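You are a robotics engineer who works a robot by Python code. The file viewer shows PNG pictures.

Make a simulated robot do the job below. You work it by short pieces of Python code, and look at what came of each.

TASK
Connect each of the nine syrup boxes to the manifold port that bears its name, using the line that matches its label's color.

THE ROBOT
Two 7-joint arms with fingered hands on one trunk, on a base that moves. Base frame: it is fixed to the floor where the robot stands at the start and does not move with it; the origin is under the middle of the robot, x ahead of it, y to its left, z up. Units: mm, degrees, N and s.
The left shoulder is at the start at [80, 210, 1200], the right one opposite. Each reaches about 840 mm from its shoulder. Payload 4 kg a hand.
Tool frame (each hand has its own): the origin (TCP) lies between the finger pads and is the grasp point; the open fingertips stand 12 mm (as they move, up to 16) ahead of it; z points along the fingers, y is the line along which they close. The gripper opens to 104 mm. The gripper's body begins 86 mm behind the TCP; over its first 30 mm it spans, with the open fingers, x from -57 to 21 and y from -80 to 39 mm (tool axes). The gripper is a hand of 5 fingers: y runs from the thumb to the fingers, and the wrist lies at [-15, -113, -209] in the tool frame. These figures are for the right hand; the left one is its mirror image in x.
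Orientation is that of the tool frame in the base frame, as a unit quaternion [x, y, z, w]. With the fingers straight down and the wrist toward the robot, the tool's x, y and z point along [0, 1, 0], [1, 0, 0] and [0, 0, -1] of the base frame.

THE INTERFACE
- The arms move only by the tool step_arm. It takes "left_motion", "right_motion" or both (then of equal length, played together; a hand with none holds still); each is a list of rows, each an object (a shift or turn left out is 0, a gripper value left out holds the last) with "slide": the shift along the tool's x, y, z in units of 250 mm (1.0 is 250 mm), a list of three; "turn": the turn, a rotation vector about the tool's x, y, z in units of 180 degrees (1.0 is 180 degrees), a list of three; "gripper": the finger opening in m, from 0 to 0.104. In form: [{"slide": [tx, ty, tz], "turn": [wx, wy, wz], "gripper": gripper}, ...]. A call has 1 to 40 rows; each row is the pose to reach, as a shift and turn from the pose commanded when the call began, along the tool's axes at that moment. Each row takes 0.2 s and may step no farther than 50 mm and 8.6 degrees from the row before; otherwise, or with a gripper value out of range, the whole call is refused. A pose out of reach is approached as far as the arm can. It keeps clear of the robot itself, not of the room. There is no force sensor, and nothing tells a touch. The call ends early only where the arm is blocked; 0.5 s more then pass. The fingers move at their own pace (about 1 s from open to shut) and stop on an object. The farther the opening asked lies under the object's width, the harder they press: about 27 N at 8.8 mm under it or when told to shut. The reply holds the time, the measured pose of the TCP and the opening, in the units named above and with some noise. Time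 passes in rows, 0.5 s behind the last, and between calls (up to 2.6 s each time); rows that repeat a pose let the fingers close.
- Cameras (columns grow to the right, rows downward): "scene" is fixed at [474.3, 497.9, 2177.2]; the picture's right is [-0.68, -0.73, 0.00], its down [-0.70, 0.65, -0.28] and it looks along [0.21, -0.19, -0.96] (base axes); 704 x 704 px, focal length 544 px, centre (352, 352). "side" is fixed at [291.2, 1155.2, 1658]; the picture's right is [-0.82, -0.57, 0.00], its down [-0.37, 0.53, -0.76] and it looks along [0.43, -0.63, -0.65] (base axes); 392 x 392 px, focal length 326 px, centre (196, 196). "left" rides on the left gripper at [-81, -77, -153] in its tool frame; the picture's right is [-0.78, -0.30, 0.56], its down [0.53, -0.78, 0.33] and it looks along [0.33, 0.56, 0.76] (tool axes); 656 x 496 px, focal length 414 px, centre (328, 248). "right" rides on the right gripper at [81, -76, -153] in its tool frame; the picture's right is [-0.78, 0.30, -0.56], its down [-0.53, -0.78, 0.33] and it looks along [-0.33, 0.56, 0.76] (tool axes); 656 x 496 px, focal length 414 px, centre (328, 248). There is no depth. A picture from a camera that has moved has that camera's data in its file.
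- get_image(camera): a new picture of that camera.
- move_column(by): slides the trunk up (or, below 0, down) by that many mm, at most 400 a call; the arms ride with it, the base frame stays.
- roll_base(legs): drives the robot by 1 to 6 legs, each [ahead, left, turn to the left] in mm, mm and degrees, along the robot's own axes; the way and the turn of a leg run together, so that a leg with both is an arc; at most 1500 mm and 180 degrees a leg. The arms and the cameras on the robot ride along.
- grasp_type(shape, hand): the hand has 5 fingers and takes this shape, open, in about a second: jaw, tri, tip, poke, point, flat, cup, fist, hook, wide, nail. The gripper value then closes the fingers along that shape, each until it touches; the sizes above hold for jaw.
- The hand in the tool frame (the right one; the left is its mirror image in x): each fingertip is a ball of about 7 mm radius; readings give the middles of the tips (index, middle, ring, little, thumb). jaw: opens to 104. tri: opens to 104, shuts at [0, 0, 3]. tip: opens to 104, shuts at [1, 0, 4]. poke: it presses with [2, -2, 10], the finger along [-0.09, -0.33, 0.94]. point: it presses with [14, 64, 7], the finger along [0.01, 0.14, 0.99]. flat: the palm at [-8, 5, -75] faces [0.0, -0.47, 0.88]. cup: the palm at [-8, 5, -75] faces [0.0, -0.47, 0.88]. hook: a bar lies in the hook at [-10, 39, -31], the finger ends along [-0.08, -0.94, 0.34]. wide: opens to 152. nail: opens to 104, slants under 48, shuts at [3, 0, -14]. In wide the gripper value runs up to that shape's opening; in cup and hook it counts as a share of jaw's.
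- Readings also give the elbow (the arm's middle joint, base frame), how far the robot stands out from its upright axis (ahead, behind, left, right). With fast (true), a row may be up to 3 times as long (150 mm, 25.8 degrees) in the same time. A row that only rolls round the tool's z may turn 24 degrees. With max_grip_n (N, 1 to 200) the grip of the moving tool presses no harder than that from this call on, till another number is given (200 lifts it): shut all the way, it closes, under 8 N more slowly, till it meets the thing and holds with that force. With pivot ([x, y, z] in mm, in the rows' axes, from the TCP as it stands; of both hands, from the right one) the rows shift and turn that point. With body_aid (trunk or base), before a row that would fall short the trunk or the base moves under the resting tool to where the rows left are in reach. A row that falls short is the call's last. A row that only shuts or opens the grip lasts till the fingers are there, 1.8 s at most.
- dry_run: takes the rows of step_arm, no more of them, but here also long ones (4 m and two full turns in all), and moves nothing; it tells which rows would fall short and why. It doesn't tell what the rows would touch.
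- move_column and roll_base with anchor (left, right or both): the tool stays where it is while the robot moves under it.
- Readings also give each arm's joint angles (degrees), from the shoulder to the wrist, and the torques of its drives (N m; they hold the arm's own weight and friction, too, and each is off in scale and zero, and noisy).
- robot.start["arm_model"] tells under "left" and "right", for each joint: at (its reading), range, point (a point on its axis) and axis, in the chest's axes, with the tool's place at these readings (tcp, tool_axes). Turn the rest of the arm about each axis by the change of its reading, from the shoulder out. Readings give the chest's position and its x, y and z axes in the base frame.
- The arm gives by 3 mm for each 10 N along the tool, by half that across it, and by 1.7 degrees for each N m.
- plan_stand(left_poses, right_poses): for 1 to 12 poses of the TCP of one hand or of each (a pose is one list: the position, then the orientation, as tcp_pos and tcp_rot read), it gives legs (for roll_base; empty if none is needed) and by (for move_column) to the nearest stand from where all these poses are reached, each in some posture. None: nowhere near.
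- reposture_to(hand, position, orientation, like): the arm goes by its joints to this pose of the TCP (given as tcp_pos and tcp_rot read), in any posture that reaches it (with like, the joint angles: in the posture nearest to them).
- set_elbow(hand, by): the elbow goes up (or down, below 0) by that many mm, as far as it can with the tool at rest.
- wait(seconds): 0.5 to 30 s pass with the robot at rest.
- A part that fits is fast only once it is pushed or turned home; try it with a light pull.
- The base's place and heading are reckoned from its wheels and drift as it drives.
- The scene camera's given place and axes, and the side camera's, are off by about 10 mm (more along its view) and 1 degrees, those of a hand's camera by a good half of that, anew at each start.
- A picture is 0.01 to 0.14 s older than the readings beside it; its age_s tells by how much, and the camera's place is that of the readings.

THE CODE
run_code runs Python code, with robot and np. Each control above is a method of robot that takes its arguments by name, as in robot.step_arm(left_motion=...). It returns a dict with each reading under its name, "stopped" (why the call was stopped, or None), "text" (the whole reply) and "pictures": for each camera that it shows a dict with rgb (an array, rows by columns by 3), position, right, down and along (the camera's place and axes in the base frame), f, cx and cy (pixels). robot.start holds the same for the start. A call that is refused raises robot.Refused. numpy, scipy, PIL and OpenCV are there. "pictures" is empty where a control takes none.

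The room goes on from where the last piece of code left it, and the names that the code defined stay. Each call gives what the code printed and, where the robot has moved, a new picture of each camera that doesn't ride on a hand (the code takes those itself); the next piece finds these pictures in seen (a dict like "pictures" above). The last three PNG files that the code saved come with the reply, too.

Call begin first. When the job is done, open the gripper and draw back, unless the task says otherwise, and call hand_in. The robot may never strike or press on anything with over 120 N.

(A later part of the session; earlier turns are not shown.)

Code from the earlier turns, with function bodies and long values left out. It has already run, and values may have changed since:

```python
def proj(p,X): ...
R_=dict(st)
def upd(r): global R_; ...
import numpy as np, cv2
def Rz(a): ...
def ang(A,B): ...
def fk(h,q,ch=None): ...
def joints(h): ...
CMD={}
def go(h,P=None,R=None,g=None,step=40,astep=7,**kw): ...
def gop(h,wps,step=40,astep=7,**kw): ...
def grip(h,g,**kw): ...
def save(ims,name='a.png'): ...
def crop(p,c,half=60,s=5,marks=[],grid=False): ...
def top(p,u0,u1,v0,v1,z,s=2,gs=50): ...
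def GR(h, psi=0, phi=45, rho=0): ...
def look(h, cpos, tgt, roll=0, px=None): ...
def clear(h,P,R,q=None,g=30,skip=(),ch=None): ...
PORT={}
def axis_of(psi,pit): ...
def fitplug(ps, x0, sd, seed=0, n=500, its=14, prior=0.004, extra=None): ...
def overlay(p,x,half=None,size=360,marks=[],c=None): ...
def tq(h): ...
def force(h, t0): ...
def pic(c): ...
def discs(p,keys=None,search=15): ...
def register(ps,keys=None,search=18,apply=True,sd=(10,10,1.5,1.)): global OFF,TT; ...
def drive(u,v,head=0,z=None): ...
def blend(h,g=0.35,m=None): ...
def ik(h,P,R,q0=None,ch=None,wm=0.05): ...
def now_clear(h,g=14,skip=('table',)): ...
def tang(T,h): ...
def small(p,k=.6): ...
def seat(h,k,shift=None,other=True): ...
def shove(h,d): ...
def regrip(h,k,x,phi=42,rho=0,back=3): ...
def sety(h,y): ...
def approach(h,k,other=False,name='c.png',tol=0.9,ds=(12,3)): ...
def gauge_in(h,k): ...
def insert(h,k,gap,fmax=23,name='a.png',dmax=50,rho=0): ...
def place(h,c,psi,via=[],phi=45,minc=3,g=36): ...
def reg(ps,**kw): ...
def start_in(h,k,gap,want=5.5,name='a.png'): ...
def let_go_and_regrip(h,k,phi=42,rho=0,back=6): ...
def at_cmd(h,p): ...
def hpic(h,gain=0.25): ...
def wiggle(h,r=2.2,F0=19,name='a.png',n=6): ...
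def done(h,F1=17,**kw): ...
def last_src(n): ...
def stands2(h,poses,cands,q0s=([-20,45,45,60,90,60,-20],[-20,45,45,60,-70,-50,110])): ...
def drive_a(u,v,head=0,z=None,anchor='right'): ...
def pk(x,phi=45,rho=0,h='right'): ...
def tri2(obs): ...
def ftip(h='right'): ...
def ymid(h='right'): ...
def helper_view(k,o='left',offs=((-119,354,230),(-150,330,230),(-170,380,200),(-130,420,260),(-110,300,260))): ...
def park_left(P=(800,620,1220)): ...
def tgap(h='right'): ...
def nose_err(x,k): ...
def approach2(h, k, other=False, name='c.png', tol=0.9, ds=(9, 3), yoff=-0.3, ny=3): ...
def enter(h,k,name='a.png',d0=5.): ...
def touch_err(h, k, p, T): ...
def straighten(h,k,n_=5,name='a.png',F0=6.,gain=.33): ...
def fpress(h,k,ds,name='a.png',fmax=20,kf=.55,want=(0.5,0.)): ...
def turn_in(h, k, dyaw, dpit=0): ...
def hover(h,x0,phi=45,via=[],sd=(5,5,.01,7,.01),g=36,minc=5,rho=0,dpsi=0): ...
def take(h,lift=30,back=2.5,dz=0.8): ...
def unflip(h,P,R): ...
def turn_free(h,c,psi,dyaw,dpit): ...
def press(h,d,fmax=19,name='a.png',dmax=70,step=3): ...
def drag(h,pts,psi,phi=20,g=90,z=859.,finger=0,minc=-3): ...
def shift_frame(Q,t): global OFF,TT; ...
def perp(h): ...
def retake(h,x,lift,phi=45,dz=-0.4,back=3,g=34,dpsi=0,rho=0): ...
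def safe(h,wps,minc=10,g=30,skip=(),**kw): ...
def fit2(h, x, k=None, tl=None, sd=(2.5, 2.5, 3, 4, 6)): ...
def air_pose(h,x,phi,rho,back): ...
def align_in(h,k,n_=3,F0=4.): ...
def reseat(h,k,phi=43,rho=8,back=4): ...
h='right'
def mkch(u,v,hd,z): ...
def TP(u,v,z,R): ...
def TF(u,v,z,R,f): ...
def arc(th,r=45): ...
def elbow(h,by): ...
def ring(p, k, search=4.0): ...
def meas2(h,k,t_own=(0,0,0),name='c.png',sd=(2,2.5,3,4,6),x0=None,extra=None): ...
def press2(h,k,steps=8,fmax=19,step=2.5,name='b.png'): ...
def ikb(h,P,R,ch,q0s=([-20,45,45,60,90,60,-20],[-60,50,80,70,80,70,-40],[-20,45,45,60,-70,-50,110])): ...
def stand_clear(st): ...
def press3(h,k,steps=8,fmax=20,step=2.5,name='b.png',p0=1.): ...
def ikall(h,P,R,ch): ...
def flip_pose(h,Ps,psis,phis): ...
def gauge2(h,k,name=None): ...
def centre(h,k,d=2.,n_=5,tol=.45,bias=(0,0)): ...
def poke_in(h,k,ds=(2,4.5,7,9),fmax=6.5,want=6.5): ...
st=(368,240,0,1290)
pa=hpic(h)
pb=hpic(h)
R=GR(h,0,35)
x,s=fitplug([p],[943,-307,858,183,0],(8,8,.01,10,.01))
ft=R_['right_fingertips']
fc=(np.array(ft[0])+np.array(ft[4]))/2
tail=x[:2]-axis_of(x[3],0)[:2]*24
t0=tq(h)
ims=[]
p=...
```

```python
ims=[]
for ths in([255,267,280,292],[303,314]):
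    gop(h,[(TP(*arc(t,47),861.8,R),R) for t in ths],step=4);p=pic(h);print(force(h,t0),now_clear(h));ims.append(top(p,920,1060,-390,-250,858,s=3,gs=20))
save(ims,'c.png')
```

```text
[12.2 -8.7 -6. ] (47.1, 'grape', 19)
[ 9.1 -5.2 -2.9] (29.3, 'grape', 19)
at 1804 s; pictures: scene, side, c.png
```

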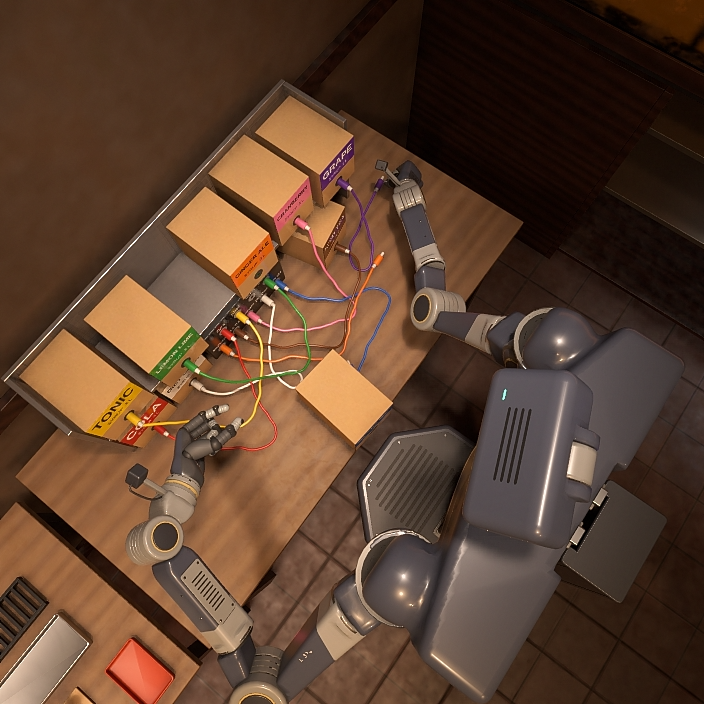

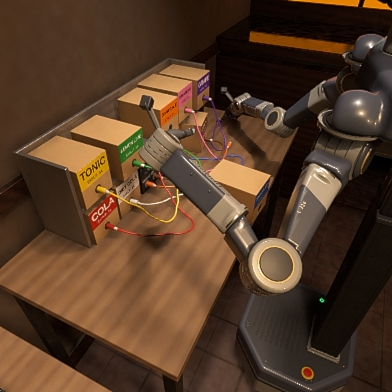

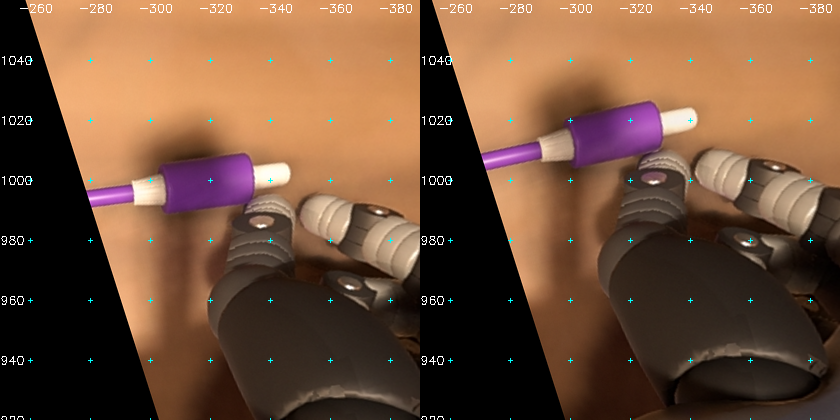

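```python
go(h,CMD[h][0]+[-15,0,10],step=6);R=GR(h,-12,45);safe(h,[(np.array([975,-322,900.]),R)],minc=10,g=3);blend(h,.6);grip(h,38)
p=hpic(h);x,s=fitplug([p],[1014,-316,858,-78,0],(8,8,.01,10,.01));print(x,s,ftip())
save([overlay(p,x),p],'b.png')
def wrench(x,phi=45,back=20,fwd=24,z=860.8,gapc=2.):
    a=axis_of(x[3],0);l=np.array([-a[1],a[0],0]);th=x[:3]-a*back+l*(11.7+gapc);ix=x[:3]+a*fwd-l*(10.7+gapc);d=ix-th
    psi=np.degrees(np.arctan2(d[1],d[0]))+90;c=(th+ix)/2;c[2]=z;return c,psi,np.linalg.norm(d)
c,psi,gp=wrench(x);R=GR(h,psi,45);print(c,psi,gp,clear(h,c-R@fc,R,None,gp-14,skip=('table',)),ik(h,c-R@fc,R))
```

```text
check right clear (21.5, 'table', 1, array([ 981. , -329.8,  887.3])) margin 48 ikerr 0.0 qend [  7.6  37.3  40.1  54.8 -52.3 -35.1  95.1]
[1016.  -313.6  858.   -78.4   -0. ] 0.5293402457111319 (array([-0.3, 26.1,  3.9]), array([ -0.4, -27.1,   2.4]), 39.6)
[1016.9 -315.4  860.8] -19.318754666012907 51.31237667463868 (10.1, 'grape', 18) (array([ 12.8,  46.7,  32.6,  29.5, -79.7, -37.8, 131.5]), 0.034738452612147794, 27.491222811435073)
at 1808 s; pictures: scene, side, b.png
```

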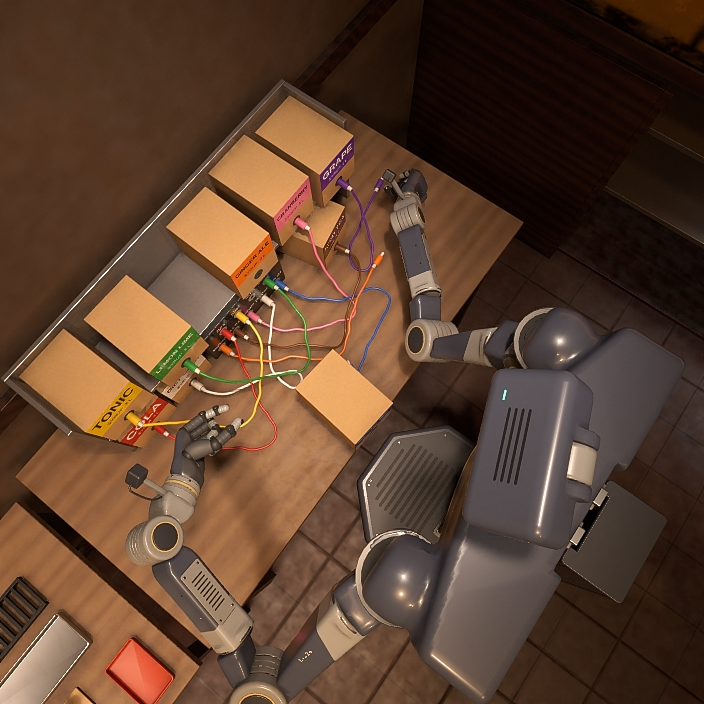

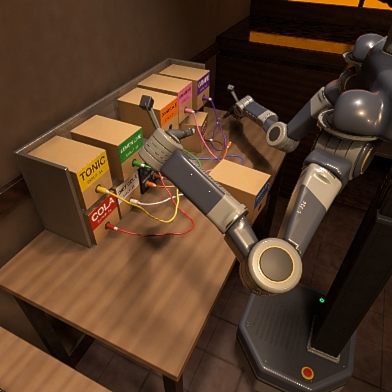

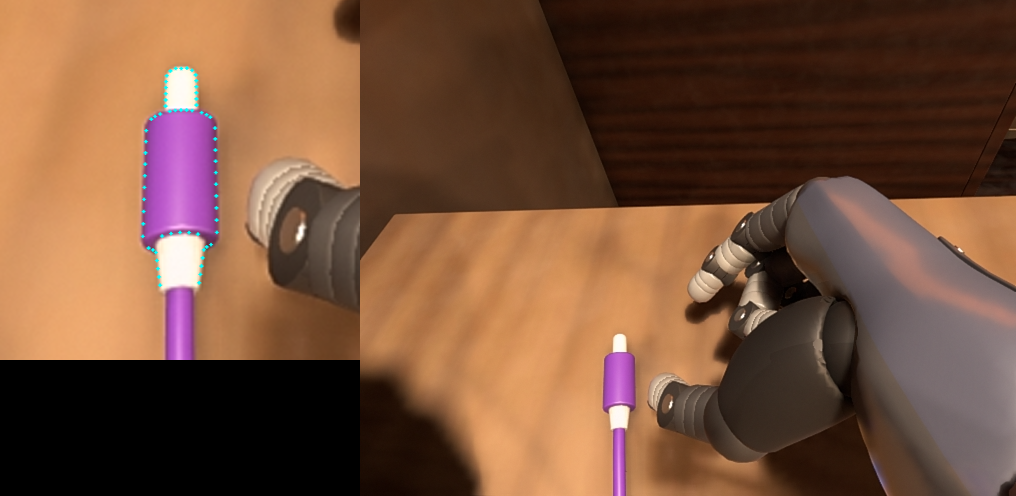

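```python
a=axis_of(x[3],0);l=np.array([-a[1],a[0],0]);th=x[:3]-a*21+l*16;ix=x[:3]+a*25-l*12;d=ix-th;psi=np.degrees(np.arctan2(d[1],d[0]))+90;print(psi,np.linalg.norm(d))
fi=np.array(R_['right_fingertips'][0]);R=GR(h,psi,46);z=861.3
P=TF(ix[0],ix[1],z,R,fi);print(clear(h,P,R,None,38,skip=('table',)))
safe(h,[(P+[-4,0,22],R)],minc=5,g=38,step=10);blend(h,.5);p0=hpic(h);t0=tq(h);go(h,P,R,step=4);F=force(h,t0);print(F);p1=pic(h);ims=[top(p1,940,1060,-370,-250,858,s=3,gs=20)]
if F[2]>-7:
    for angs in([6,12,18,24,30],[36,42,48,54,60]):
        gop(h,[(TF(ix[0]-.15*t,ix[1],z,GR(h,psi+t,46),fi),GR(h,psi+t,46)) for t in angs],step=4,astep=3);p=pic(h);ims.append(top(p,940,1060,-370,-250,858,s=3,gs=20));print(force(h,t0),joints(h))
save(ims,'c.png')
```

```text
-19.68369100174364 53.851648071345096
(10.8, 'grape', 18)
check right clear (14.8, 'grape', 18, array([1011.6, -315. ,  886.2])) margin 35 ikerr 0.0 qend [ 10.1  45.4  35.2  36.8 -75.6 -38.9 125.2]
[-2.3  1.1  1. ]
[-4.4  2.2  1.2] [ 20.8  37.1  32.3  45.4  -4.  -23.3  41.8]
[-3.4  1.5  3. ] [ 42.8  47.7  19.   25.4  44.9 -42.8 -20.1]
at 1816 s; pictures: scene, side, c.png
```

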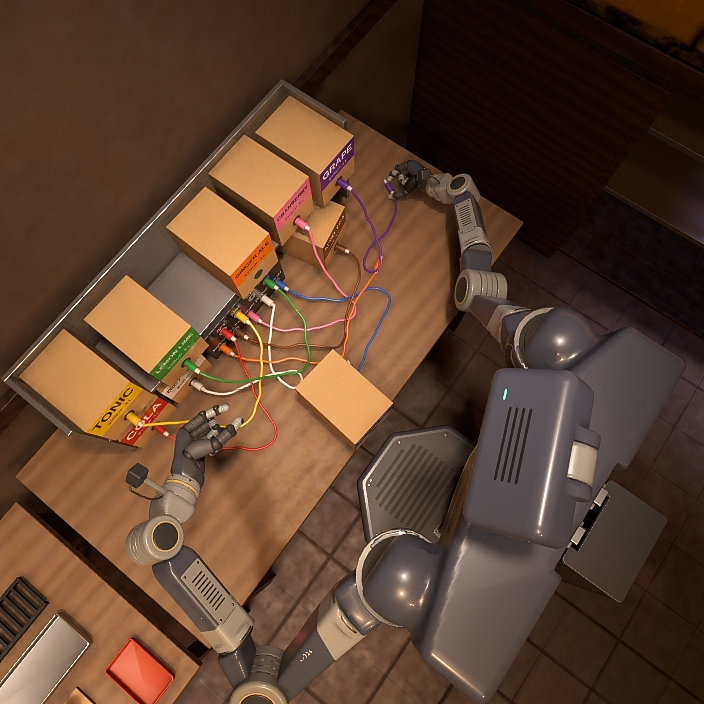

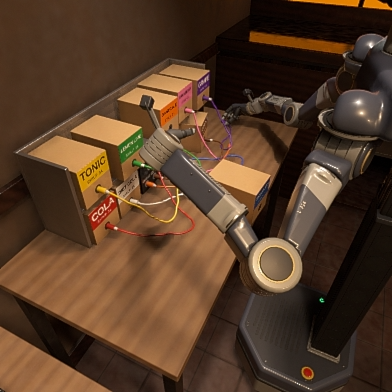

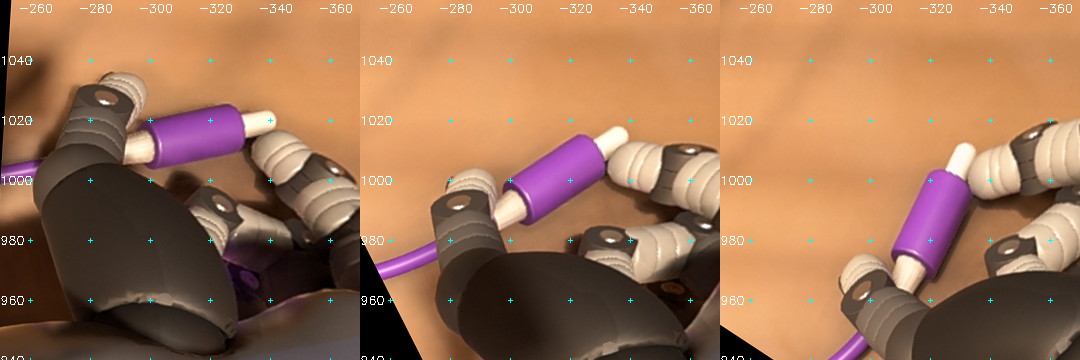

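```python
grip(h,46);go(h,CMD[h][0]+[0,3,30],step=8);blend(h,.5)
R=GR(h,-15,45);safe(h,[(np.array([950,-308,905.]),R)],minc=10,g=34);blend(h,.6);grip(h,32)
p=hpic(h);x,s=fitplug([p],[986,-320,858,-25,0],(12,12,.01,15,.01));print(x,s,joints(h))
save([overlay(p,x),p],'b.png');save([top(pic('scene'),760,1080,-400,60,858,s=2.5)],'c.png')
```

```text
check right clear (30.1, 'table', 1, array([ 974.8, -316.7,  896.4])) margin 46 ikerr 0.0 qend [ 14.6  29.2  19.2  62.8 -45.7 -45.3 105. ]
[ 954.3 -298.3  858.    -6.1   -0. ] 0.14155244078139959 [  4.3  31.2  37.3  63.6 -50.9 -40.7  99.8]
at 1822 s; pictures: scene, side, b.png, c.png
```

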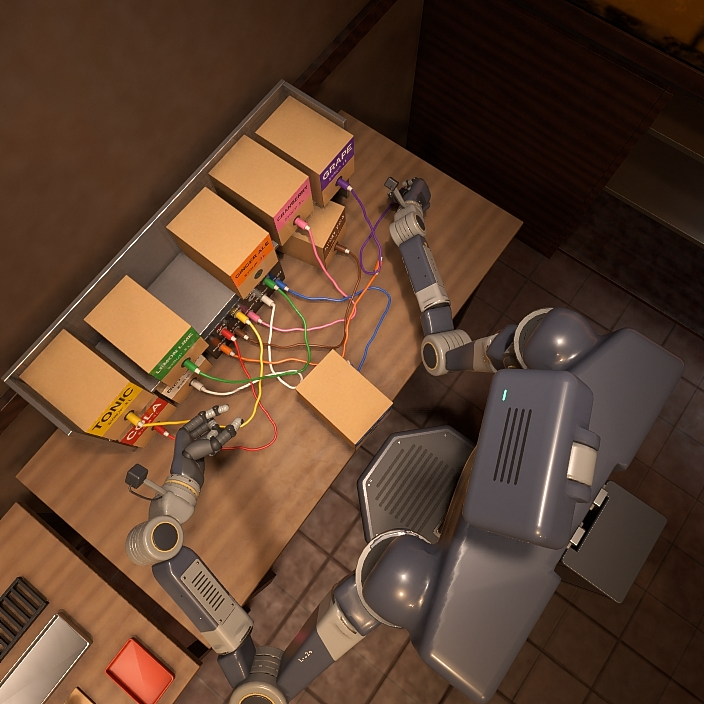

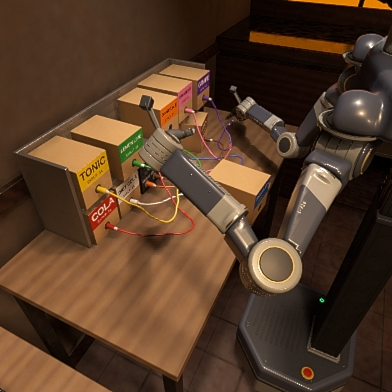

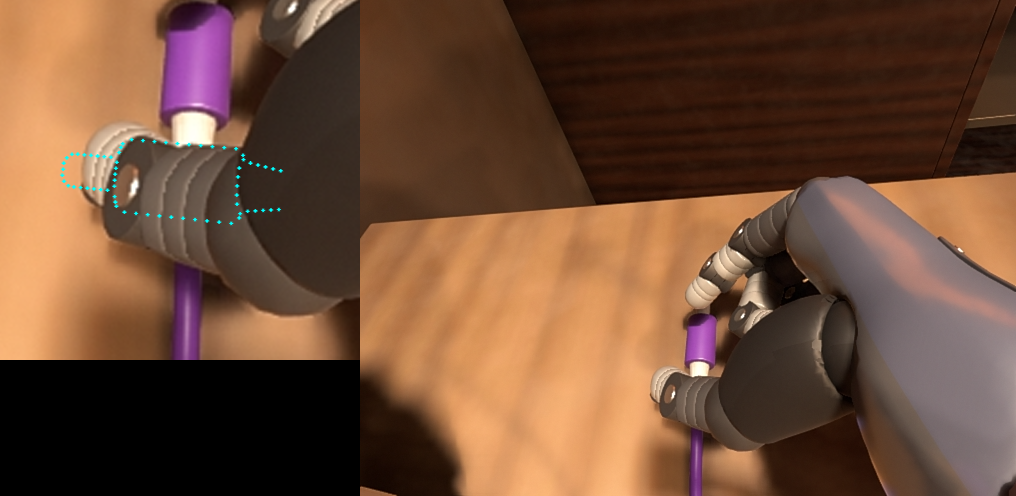

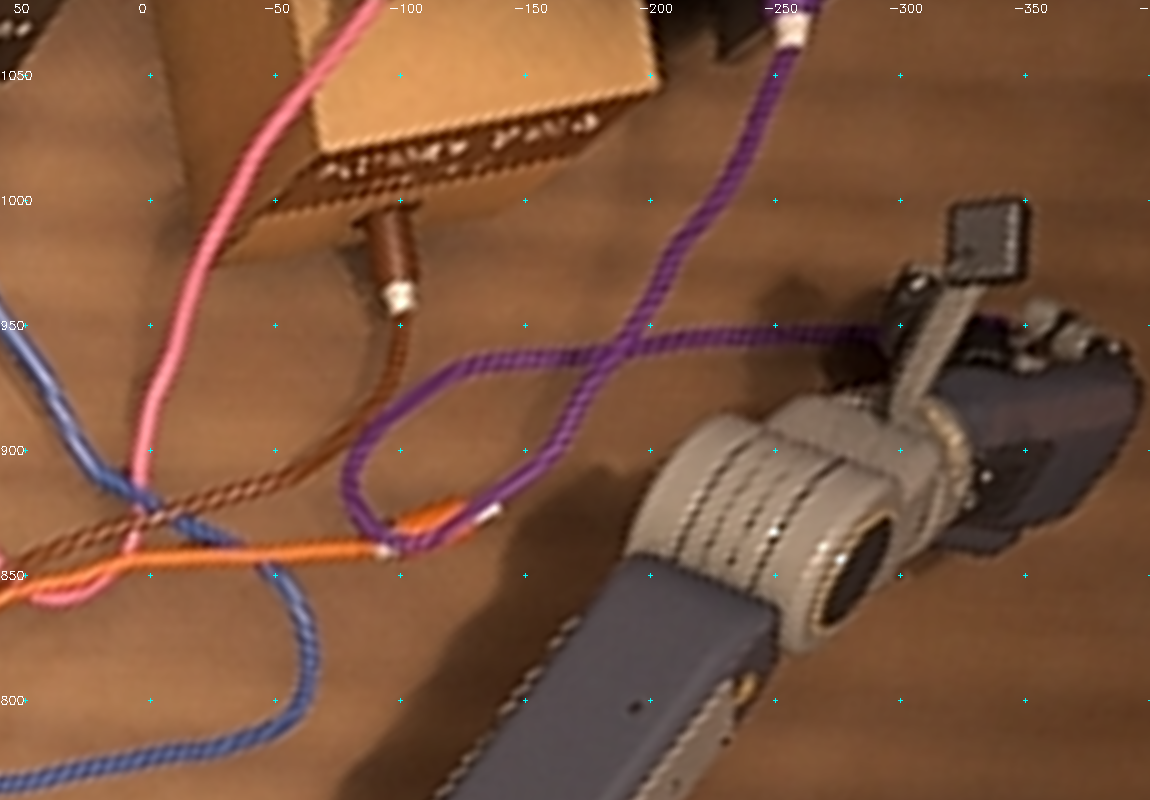

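```python
grip(h,38);R=GR(h,-20,42);safe(h,[(np.array([912,-335,900.]),R)],minc=10,g=38);blend(h,.6)
p=hpic(h);x,s=fitplug([p],[950,-330,858,-85,0],(8,8,.01,10,.01));print(x,s,ftip())
save([overlay(p,x),p],'b.png')
a=axis_of(x[3],0);l=np.array([-a[1],a[0],0]);th=x[:3]-a*20+l*15;ix=x[:3]+a*25-l*13;d=ix-th;psi=np.degrees(np.arctan2(d[1],d[0]))+90;print(psi,np.linalg.norm(d))
fth=np.array(R_['right_fingertips'][4]);R=GR(h,psi,42);z=861.3;P=TF(th[0],th[1],z,R,fth)
if s>.35:
    safe(h,[(P+[-2,0,22],R)],minc=5,g=38,step=10);blend(h,.5);p0=hpic(h);t0=tq(h);go(h,P,R,step=4);F=force(h,t0);print(F);p1=pic(h);ims=[top(p1,900,1020,-380,-260,858,s=3,gs=20)]
    if F[2]>-7:
        tl=x[:3]-a*24
        def wr(t): Q=Rz(t);c=tl+Q@(th-tl)-Q@l*min(t/12,1)*2.5;R=GR(h,psi+t,42);return TF(c[0],c[1],z,R,fth),R
        for angs in([6,12,18,24,30,36],[42,48,54,60,66,72]):
            gop(h,[wr(t) for t in angs],step=4,astep=3);p=pic(h);ims.append(top(p,900,1020,-380,-260,858,s=3,gs=20));print(force(h,t0),joints(h))
    save(ims,'c.png')
```

```text
check right clear (34.0, 'table', 1, array([ 912., -335.,  900.])) margin 62 ikerr 0.0 qend [ 10.7  29.6  31.2  65.  -48.7 -46.6 100.1]
[ 951.6 -326.7  858.   -91.7    0. ] 0.5077261235092727 (array([ 0. , 26.4,  3.8]), array([  0.1, -27.5,   3.1]), 34.5)
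-33.63707925490728 53.0000000000001
check right clear (19.5, 'table', 1, array([ 948.2, -328.8,  885.5])) margin 42 ikerr 0.0 qend [ 11.3  41.2  26.7  43.7 -68.3 -55.8 129.2]
[0.8 0.1 0.1]
[-4.1  3.   2.3] [ 19.1  33.   30.3  53.3 -21.3 -29.4  62.9]
[ 2.2 -1.1  0.4] [ 40.7  42.5  14.5  35.9  38.4 -42.3  -8.9]
at 1832 s; pictures: scene, side, b.png, c.png
```

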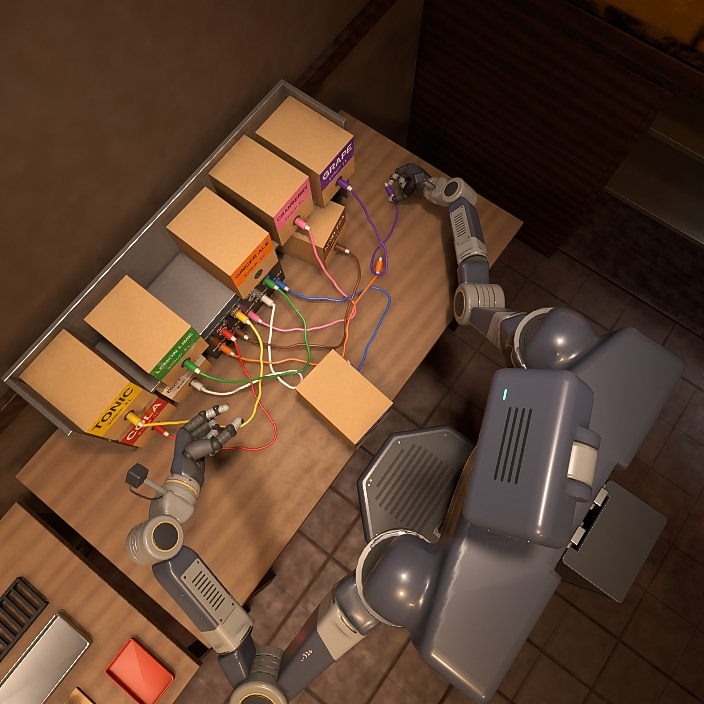

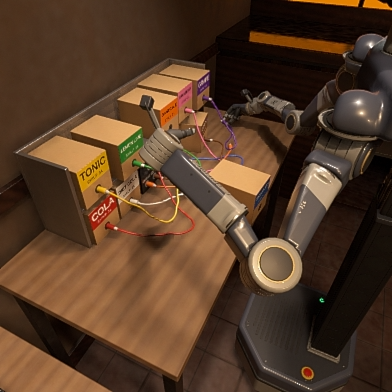

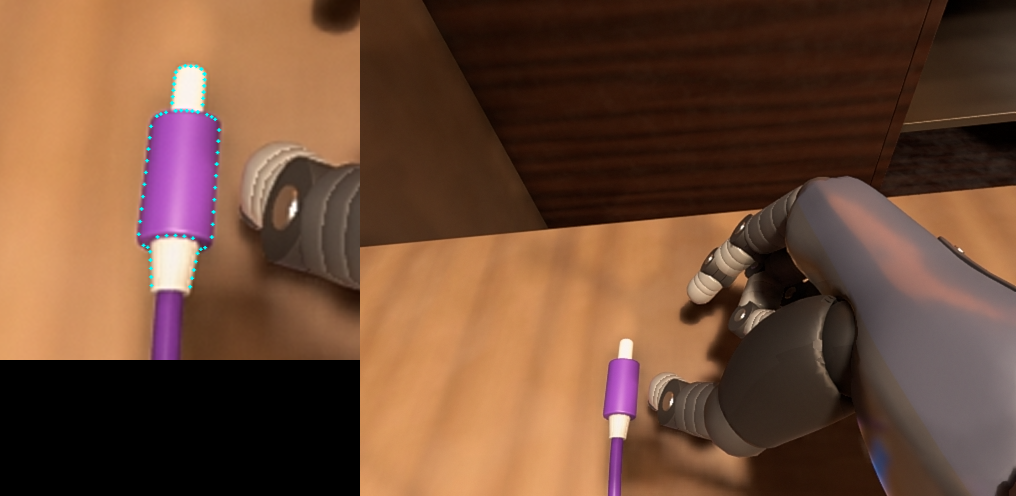

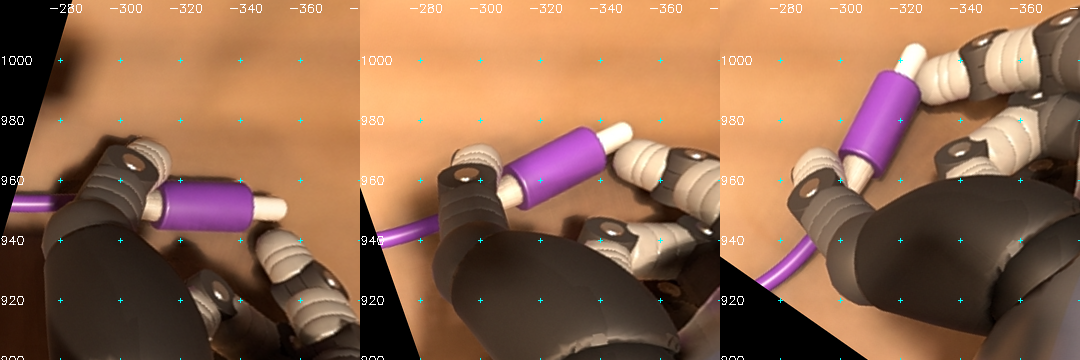

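```python
gop(h,[wr(t) for t in(60,48,36,24,12,3)],step=5,astep=4);go(h,CMD[h][0]+[3,0,35],step=8);blend(h,.5)
safe(h,[(np.array([860,-330,960.]),GR(h,0,45))],minc=10,g=38);blend(h,.6)
def viewat(h,cp,tg,minc=25,via=[]):
    best=None
    for ro in range(-180,180,15):
        P,R=look(h,cp,tg,ro);tn=ang(R,CMD[h][1])
        if tn>100: continue
        q,e,m_=ik(h,P,R)
        if e>1 or m_<8 or clear(h,P,R,q)[0]<minc: continue
        if best is None or tn<best[0]:best=(tn,P,R)
    if best is None: print('no view');return None
    print('view',best[1].round(0),round(best[0]));safe(h,list(via)+[best[1:]],minc=minc-8);blend(h,.6);return hpic(h)
pa=viewat(h,(720,-300,1160),(900,-170,900));pb=viewat(h,(680,-60,1200),(900,-170,900))
save([q_ for q_ in(pa,pb) if q_ is not None],'b.png');save([top(pic('scene'),720,1080,-420,60,858,s=2.5)],'c.png')
```

```text
check right clear (52.6, 'table', 1, array([ 922.4, -329.3,  918.7])) margin 59 ikerr 0.0 qend [ 24.7  18.5  24.5  88.3  -4.8 -49.6  55.4]
no view
view [ 726.  -90. 1019.] 21
check right clear (101.9, 'table', 1, array([ 843.7, -299.8,  968.6])) margin 8 ikerr 0.0 qend [ 22.9 -14.7   9.7 138.6   5.5 -80.2  61.5]
at 1841 s; pictures: scene, side, b.png, c.png
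```

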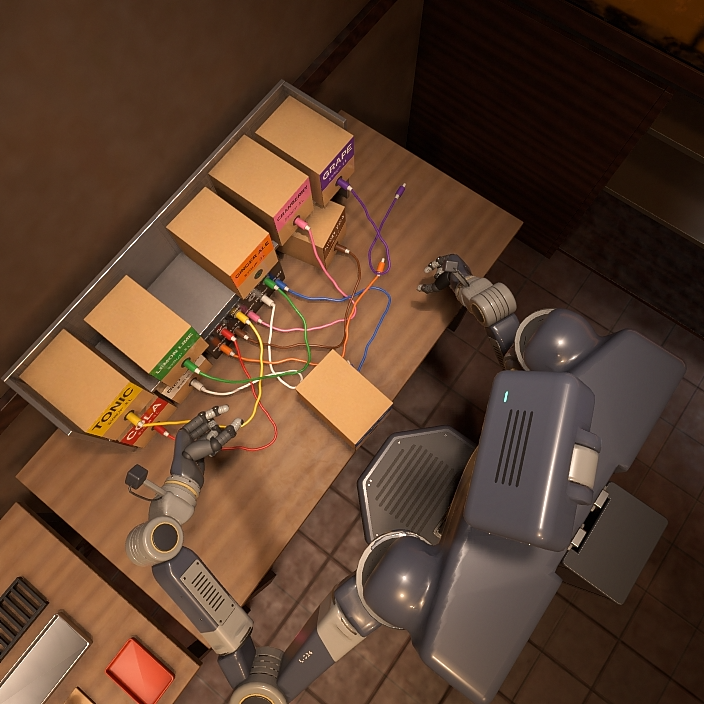

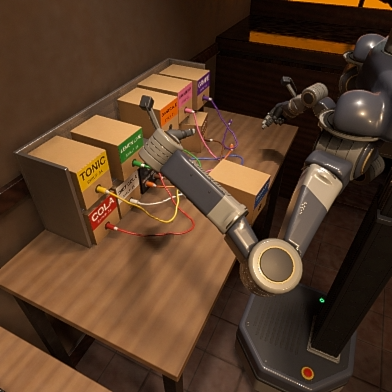

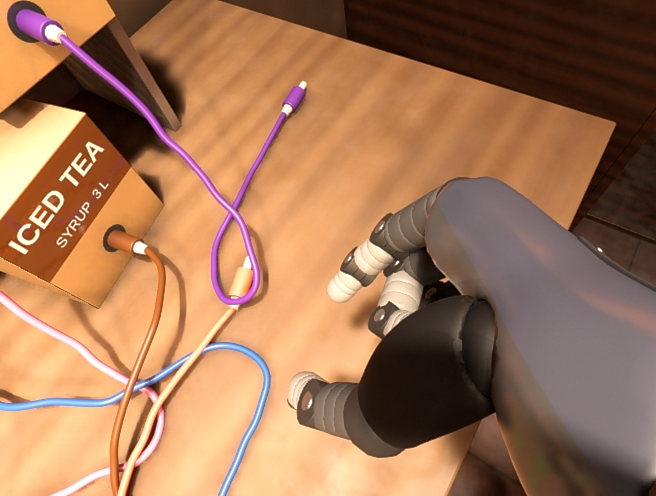

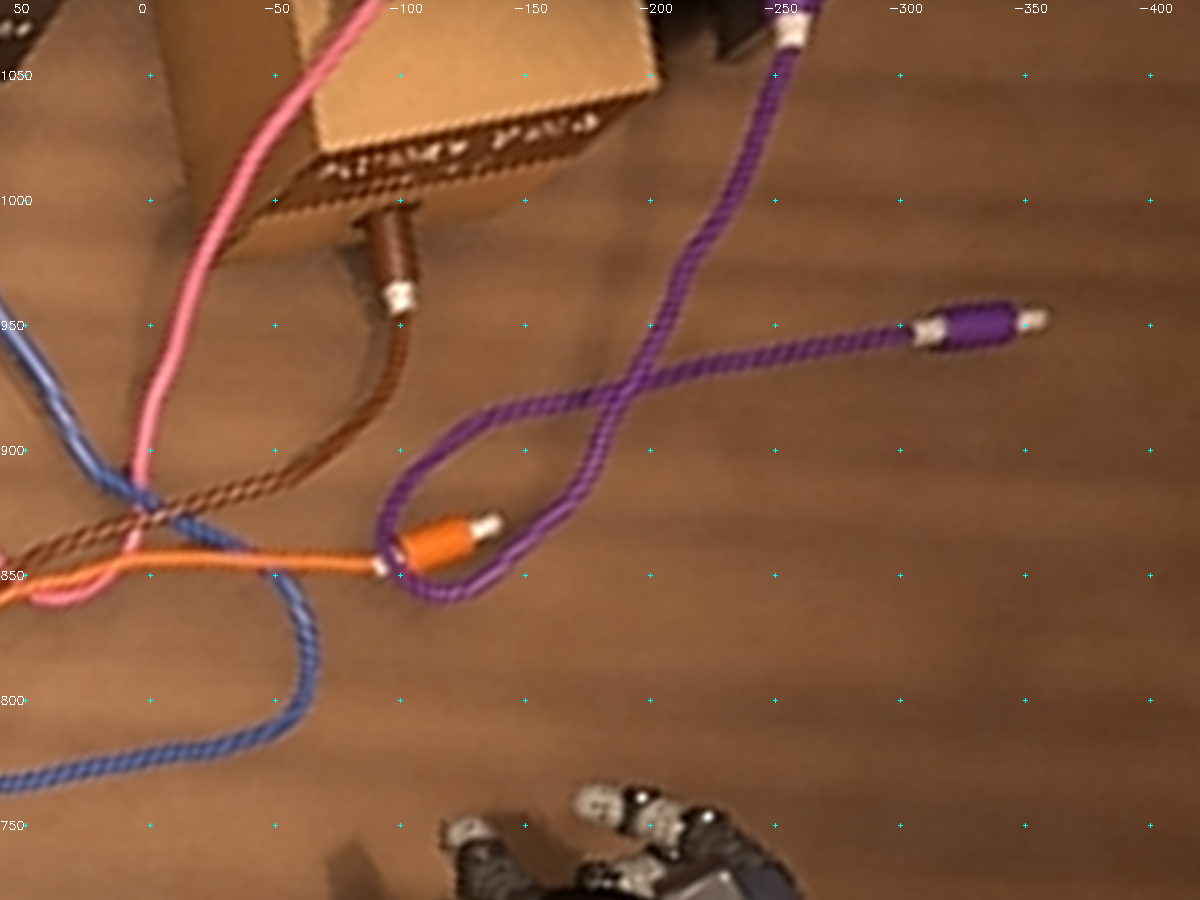

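```python
ps=pic('scene')
HP=np.array([(62,36),(100,70),(140,108),(165,140),(190,160),(208,187),(235,213),(248,240),(256,270),(255,290),(245,300),(228,301),(217,290),(214,265),(216,240),(228,218),(245,185),(265,148),(283,118)],float)
SP=np.array([(1062,-256),(1020,-240),(975,-213),(950,-203),(925,-189),(900,-178),(882,-170),(862,-150),(846,-130),(842,-115),(850,-101),(868,-94),(888,-102),(905,-120),(914,-138),(924,-185),(936,-235),(947,-300)],float)
def dens(A,n=400):
    s=np.r_[0,np.cumsum(np.linalg.norm(np.diff(A,axis=0),axis=1))];t=np.linspace(0,s[-1],n);return np.c_[np.interp(t,s,A[:,0]),np.interp(t,s,A[:,1])]
HD=dens(HP);o=ps['position']
for u,v in SP:
    zs=np.arange(850,1050,1.);X=o+(np.array([u,v,858])-o)*((zs-o[2])/(858-o[2]))[:,None];U=proj(pb,X);D=np.linalg.norm(U[:,None]-HD[None],axis=2);dm=D.min(1)
    idx=[i for i in range(len(zs)) if dm[i]<2.5 and dm[i]<=dm[max(i-1,0)] and dm[i]<=dm[min(i+1,len(zs)-1)]]
    print((u,v),[(np.round(X[i]).tolist(),int(D[i].argmin())) for i in idx][:4])
```

```text
(np.float64(1062.0), np.float64(-256.0)) [([995.0, -169.0, 1030.0], 9)]
(np.float64(1020.0), np.float64(-240.0)) [([968.0, -169.0, 1003.0], 53), ([967.0, -168.0, 1005.0], 52)]
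(np.float64(975.0), np.float64(-213.0)) [([944.0, -168.0, 953.0], 108), ([943.0, -167.0, 955.0], 107), ([943.0, -166.0, 957.0], 106), ([942.0, -165.0, 959.0], 105)]
(np.float64(950.0), np.float64(-203.0)) [([926.0, -167.0, 935.0], 131)]
(np.float64(925.0), np.float64(-189.0)) [([925.0, -189.0, 859.0], 335), ([907.0, -160.0, 922.0], 152), ([906.0, -159.0, 925.0], 151)]
(np.float64(900.0), np.float64(-178.0)) [([889.0, -159.0, 900.0], 175), ([888.0, -158.0, 903.0], 174), ([887.0, -156.0, 908.0], 324)]
(np.float64(882.0), np.float64(-170.0)) [([869.0, -149.0, 907.0], 186), ([861.0, -134.0, 941.0], 314)]
(np.float64(862.0), np.float64(-150.0)) [([854.0, -136.0, 892.0], 207), ([837.0, -106.0, 963.0], 291)]
(np.float64(846.0), np.float64(-130.0)) [([840.0, -119.0, 884.0], 225), ([823.0, -88.0, 960.0], 268)]
(np.float64(842.0), np.float64(-115.0)) [([836.0, -105.0, 883.0], 238), ([836.0, -104.0, 886.0], 239), ([832.0, -98.0, 902.0], 245), ([831.0, -96.0, 905.0], 246)]
(np.float64(850.0), np.float64(-101.0)) [([852.0, -104.0, 851.0], 242), ([851.0, -103.0, 854.0], 243), ([850.0, -101.0, 858.0], 244)]
(np.float64(868.0), np.float64(-94.0)) [([869.0, -96.0, 853.0], 257)]
(np.float64(888.0), np.float64(-102.0)) [([890.0, -105.0, 851.0], 271)]
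(np.float64(905.0), np.float64(-120.0)) [([907.0, -123.0, 850.0], 288)]
(np.float64(914.0), np.float64(-138.0)) [([914.0, -138.0, 858.0], 301)]
(np.float64(924.0), np.float64(-185.0)) [([924.0, -185.0, 859.0], 332), ([910.0, -163.0, 906.0], 158), ([909.0, -162.0, 909.0], 157)]
(np.float64(936.0), np.float64(-235.0)) [([936.0, -235.0, 857.0], 363)]
(np.float64(947.0), np.float64(-300.0)) [([947.0, -300.0, 858.0], 399)]
at 1841 s; pictures: none, as the robot has not moved
```

```python
grip(h,3);ft=R_['right_fingertips'];fc=(np.array(ft[0])+np.array(ft[4]))/2
R=GR(h,35,22);path=[(880,-124,935),(880,-124,876),(858,-150,876),(840,-175,866),(825,-205,861)]
for c in path+[(790,-340,861)]:
    q,e,m_=ik(h,TP(*c,R),R);print(c,round(e,1),round(m_),q,clear(h,TP(*c,R),R,q,3,skip=('table',)))
safe(h,[(np.array([820,-130,990.]),GR(h,25,30)),(TP(*path[0],R),R)],minc=15,g=3);blend(h,.7);p=hpic(h)
save([crop(p,proj(p,np.array([880,-124,876.])),120,3,marks=[proj(p,np.array([880,-124,876.])),proj(p,np.array([840,-119,884.])),proj(p,np.array([869,-149,905.]))])],'b.png');print(joints(h))
```

```text
(880, -124, 935) 0.0 45 [  5.8  12.8  17.7  99.8  -7.4 -69.9  38.3] (93.1, 'tea', 5)
(880, -124, 876) 0.0 55 [  4.2   8.7  19.1  92.3  -7.2 -58.5  40.3] (93.1, 'tea', 5)
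(858, -150, 876) 0.0 53 [  7.1   6.9  22.   94.2  -2.4 -58.5  33.5] (119.5, 'tea', 0)
(840, -175, 866) 0.0 54 [ 10.1   5.8  24.8  93.4   2.4 -56.8  26.8] (141.6, 'tea', 0)
(825, -205, 861) 0.0 55 [ 14.8   6.8  26.8  91.6   7.2 -56.7  18.7] (158.5, 'sour', 21)
(790, -340, 861) 0.1 53 [ 36.1  23.3  32.1  74.4  15.7 -61.8 -10.2] (167.7, 'sour', 21)
check right clear (73.9, 'table', 1, array([ 878.5, -124.5,  938. ])) margin 16 ikerr 0.0 qend [ 10.4  12.5  12.3  99.8  -6.9 -70.   39.4]
[ -1.7  12.8  26.5 101.3  -7.8 -70.3  36.3]
at 1845 s; pictures: scene, side, b.png
```

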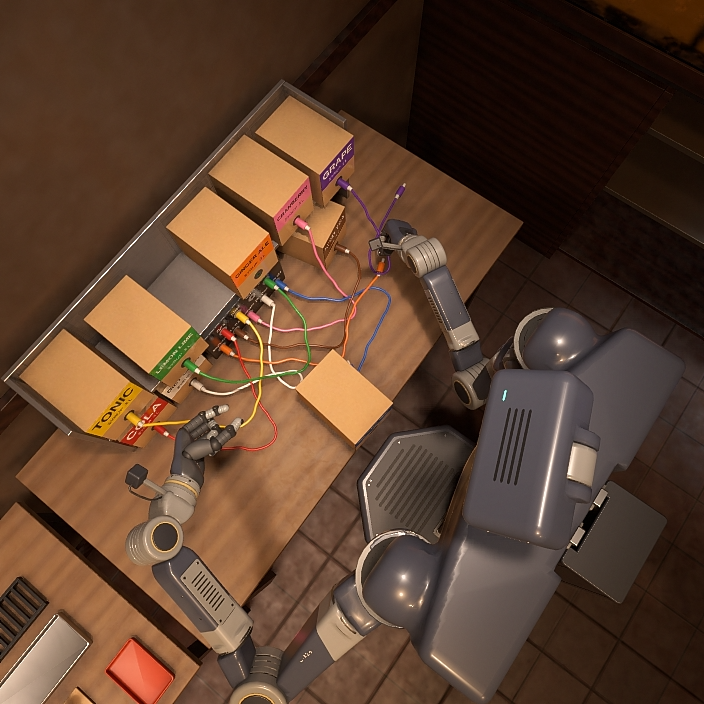

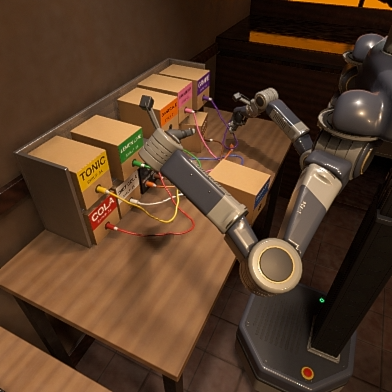

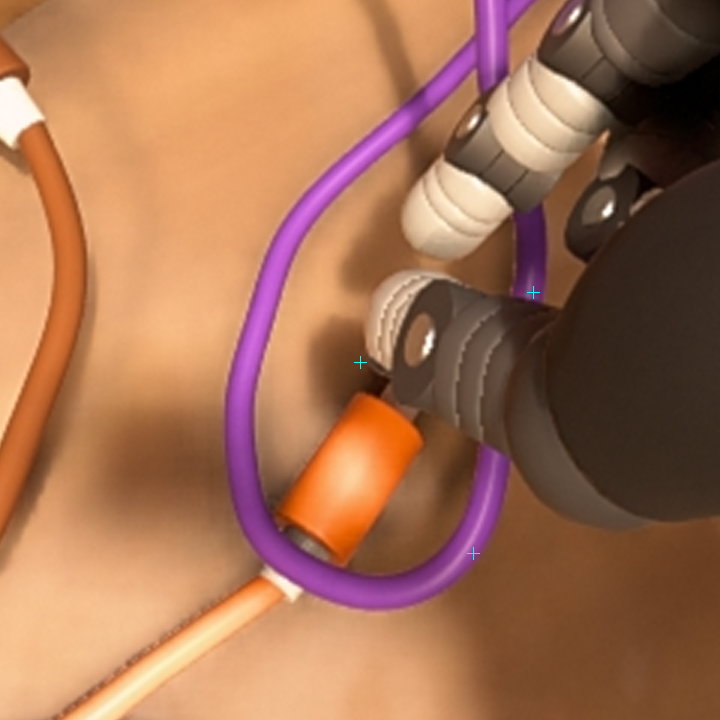

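```python
def sv(): return top(pic('scene'),700,1060,-440,0,858,s=1.2)
t0=tq(h);go(h,TP(880,-124,876,R),R,step=6);print(force(h,t0));ims=[];hs=[small(pic(h))]
for c in[(858,-150,874),(836,-182,863),(818,-225,861)]:
    go(h,TP(*c,R),R,step=5);print(force(h,t0));ims.append(sv());hs.append(small(pic(h)))
save(ims,'c.png');save(hs,'b.png')
```

```text
[ 1.3 -1.8 -1.4]
[-0.8 -0.8  0.3]
[-5.  -0.7 -1.1]
[-7.2 -3.  -4.4]
at 1854 s; pictures: scene, side, c.png, b.png
```

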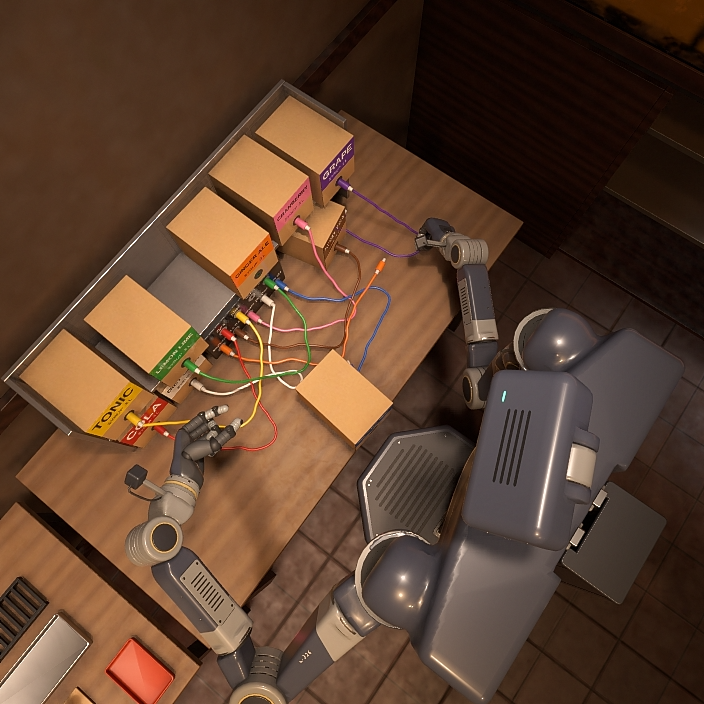

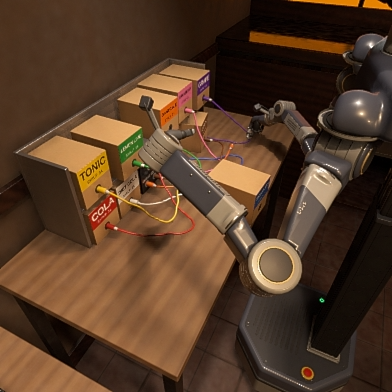

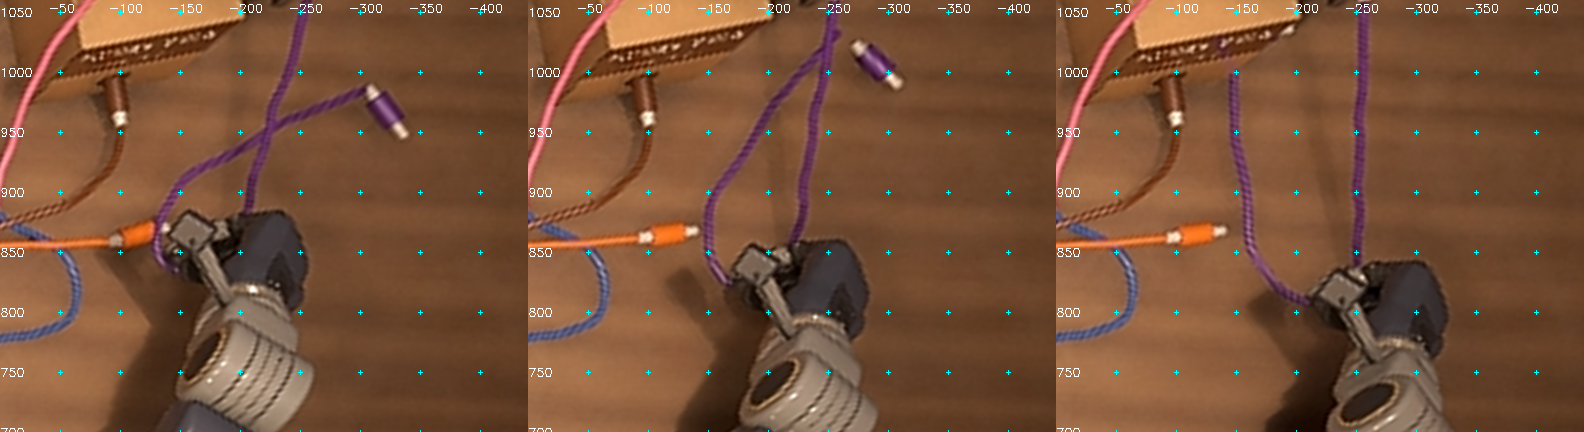

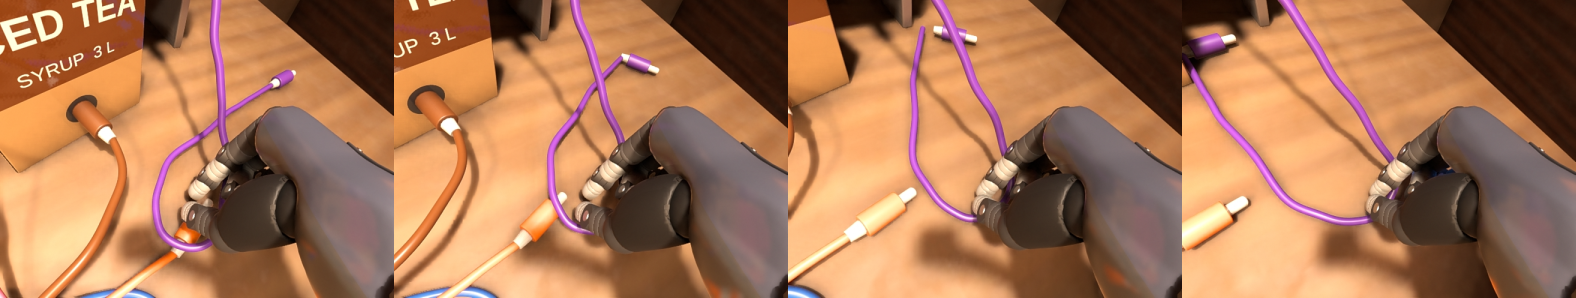

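```python
ims=[];hs=[]
for c in[(800,-243,861.5),(782,-262,861.5),(764,-280,861.5)]:
    go(h,TP(*c,R),R,step=4);print(force(h,t0));ims.append(sv());hs.append(small(pic(h)))
save(ims,'c.png');save(hs,'b.png')
```

```text
[-7.9 -4.2 -6.1]
[-11.   -3.7  -5.3]
[-7.3 -3.1 -4.2]
at 1860 s; pictures: scene, side, c.png, b.png
```

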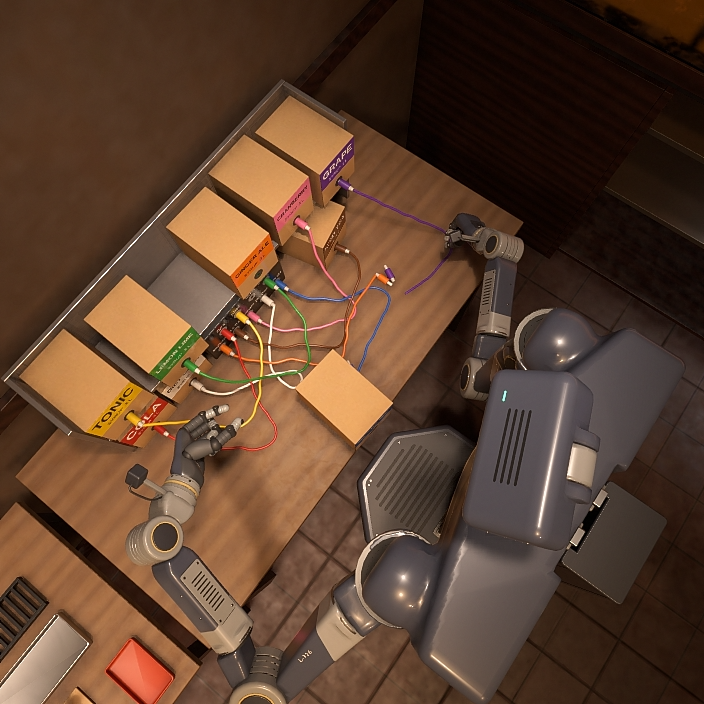

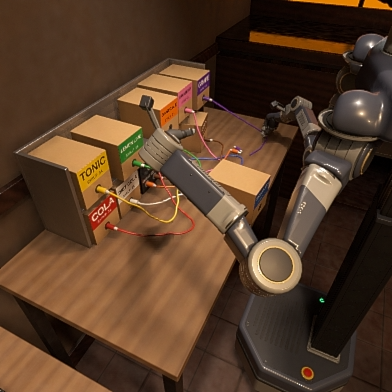

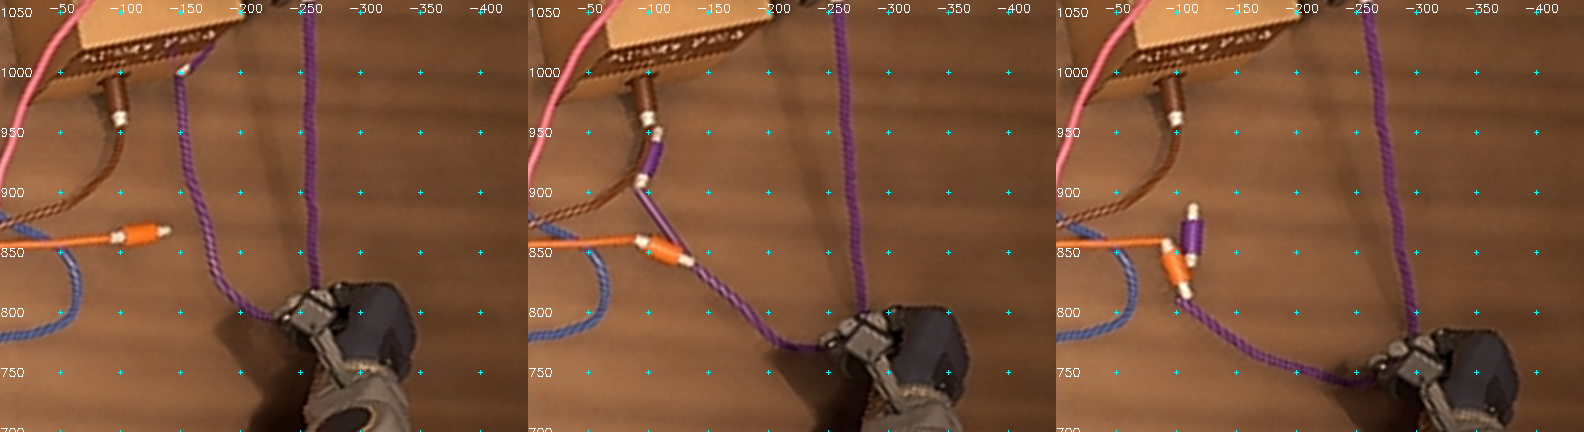

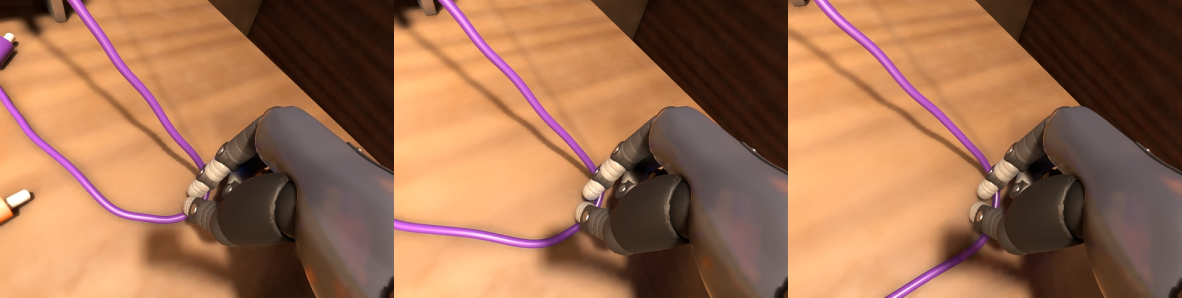

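```python
upd(robot.wait(seconds=1.5));save([top(pic('scene'),620,1060,-440,200,858,s=2)],'c.png')
```

```text
at 1862 s; pictures: scene, side, c.png
```

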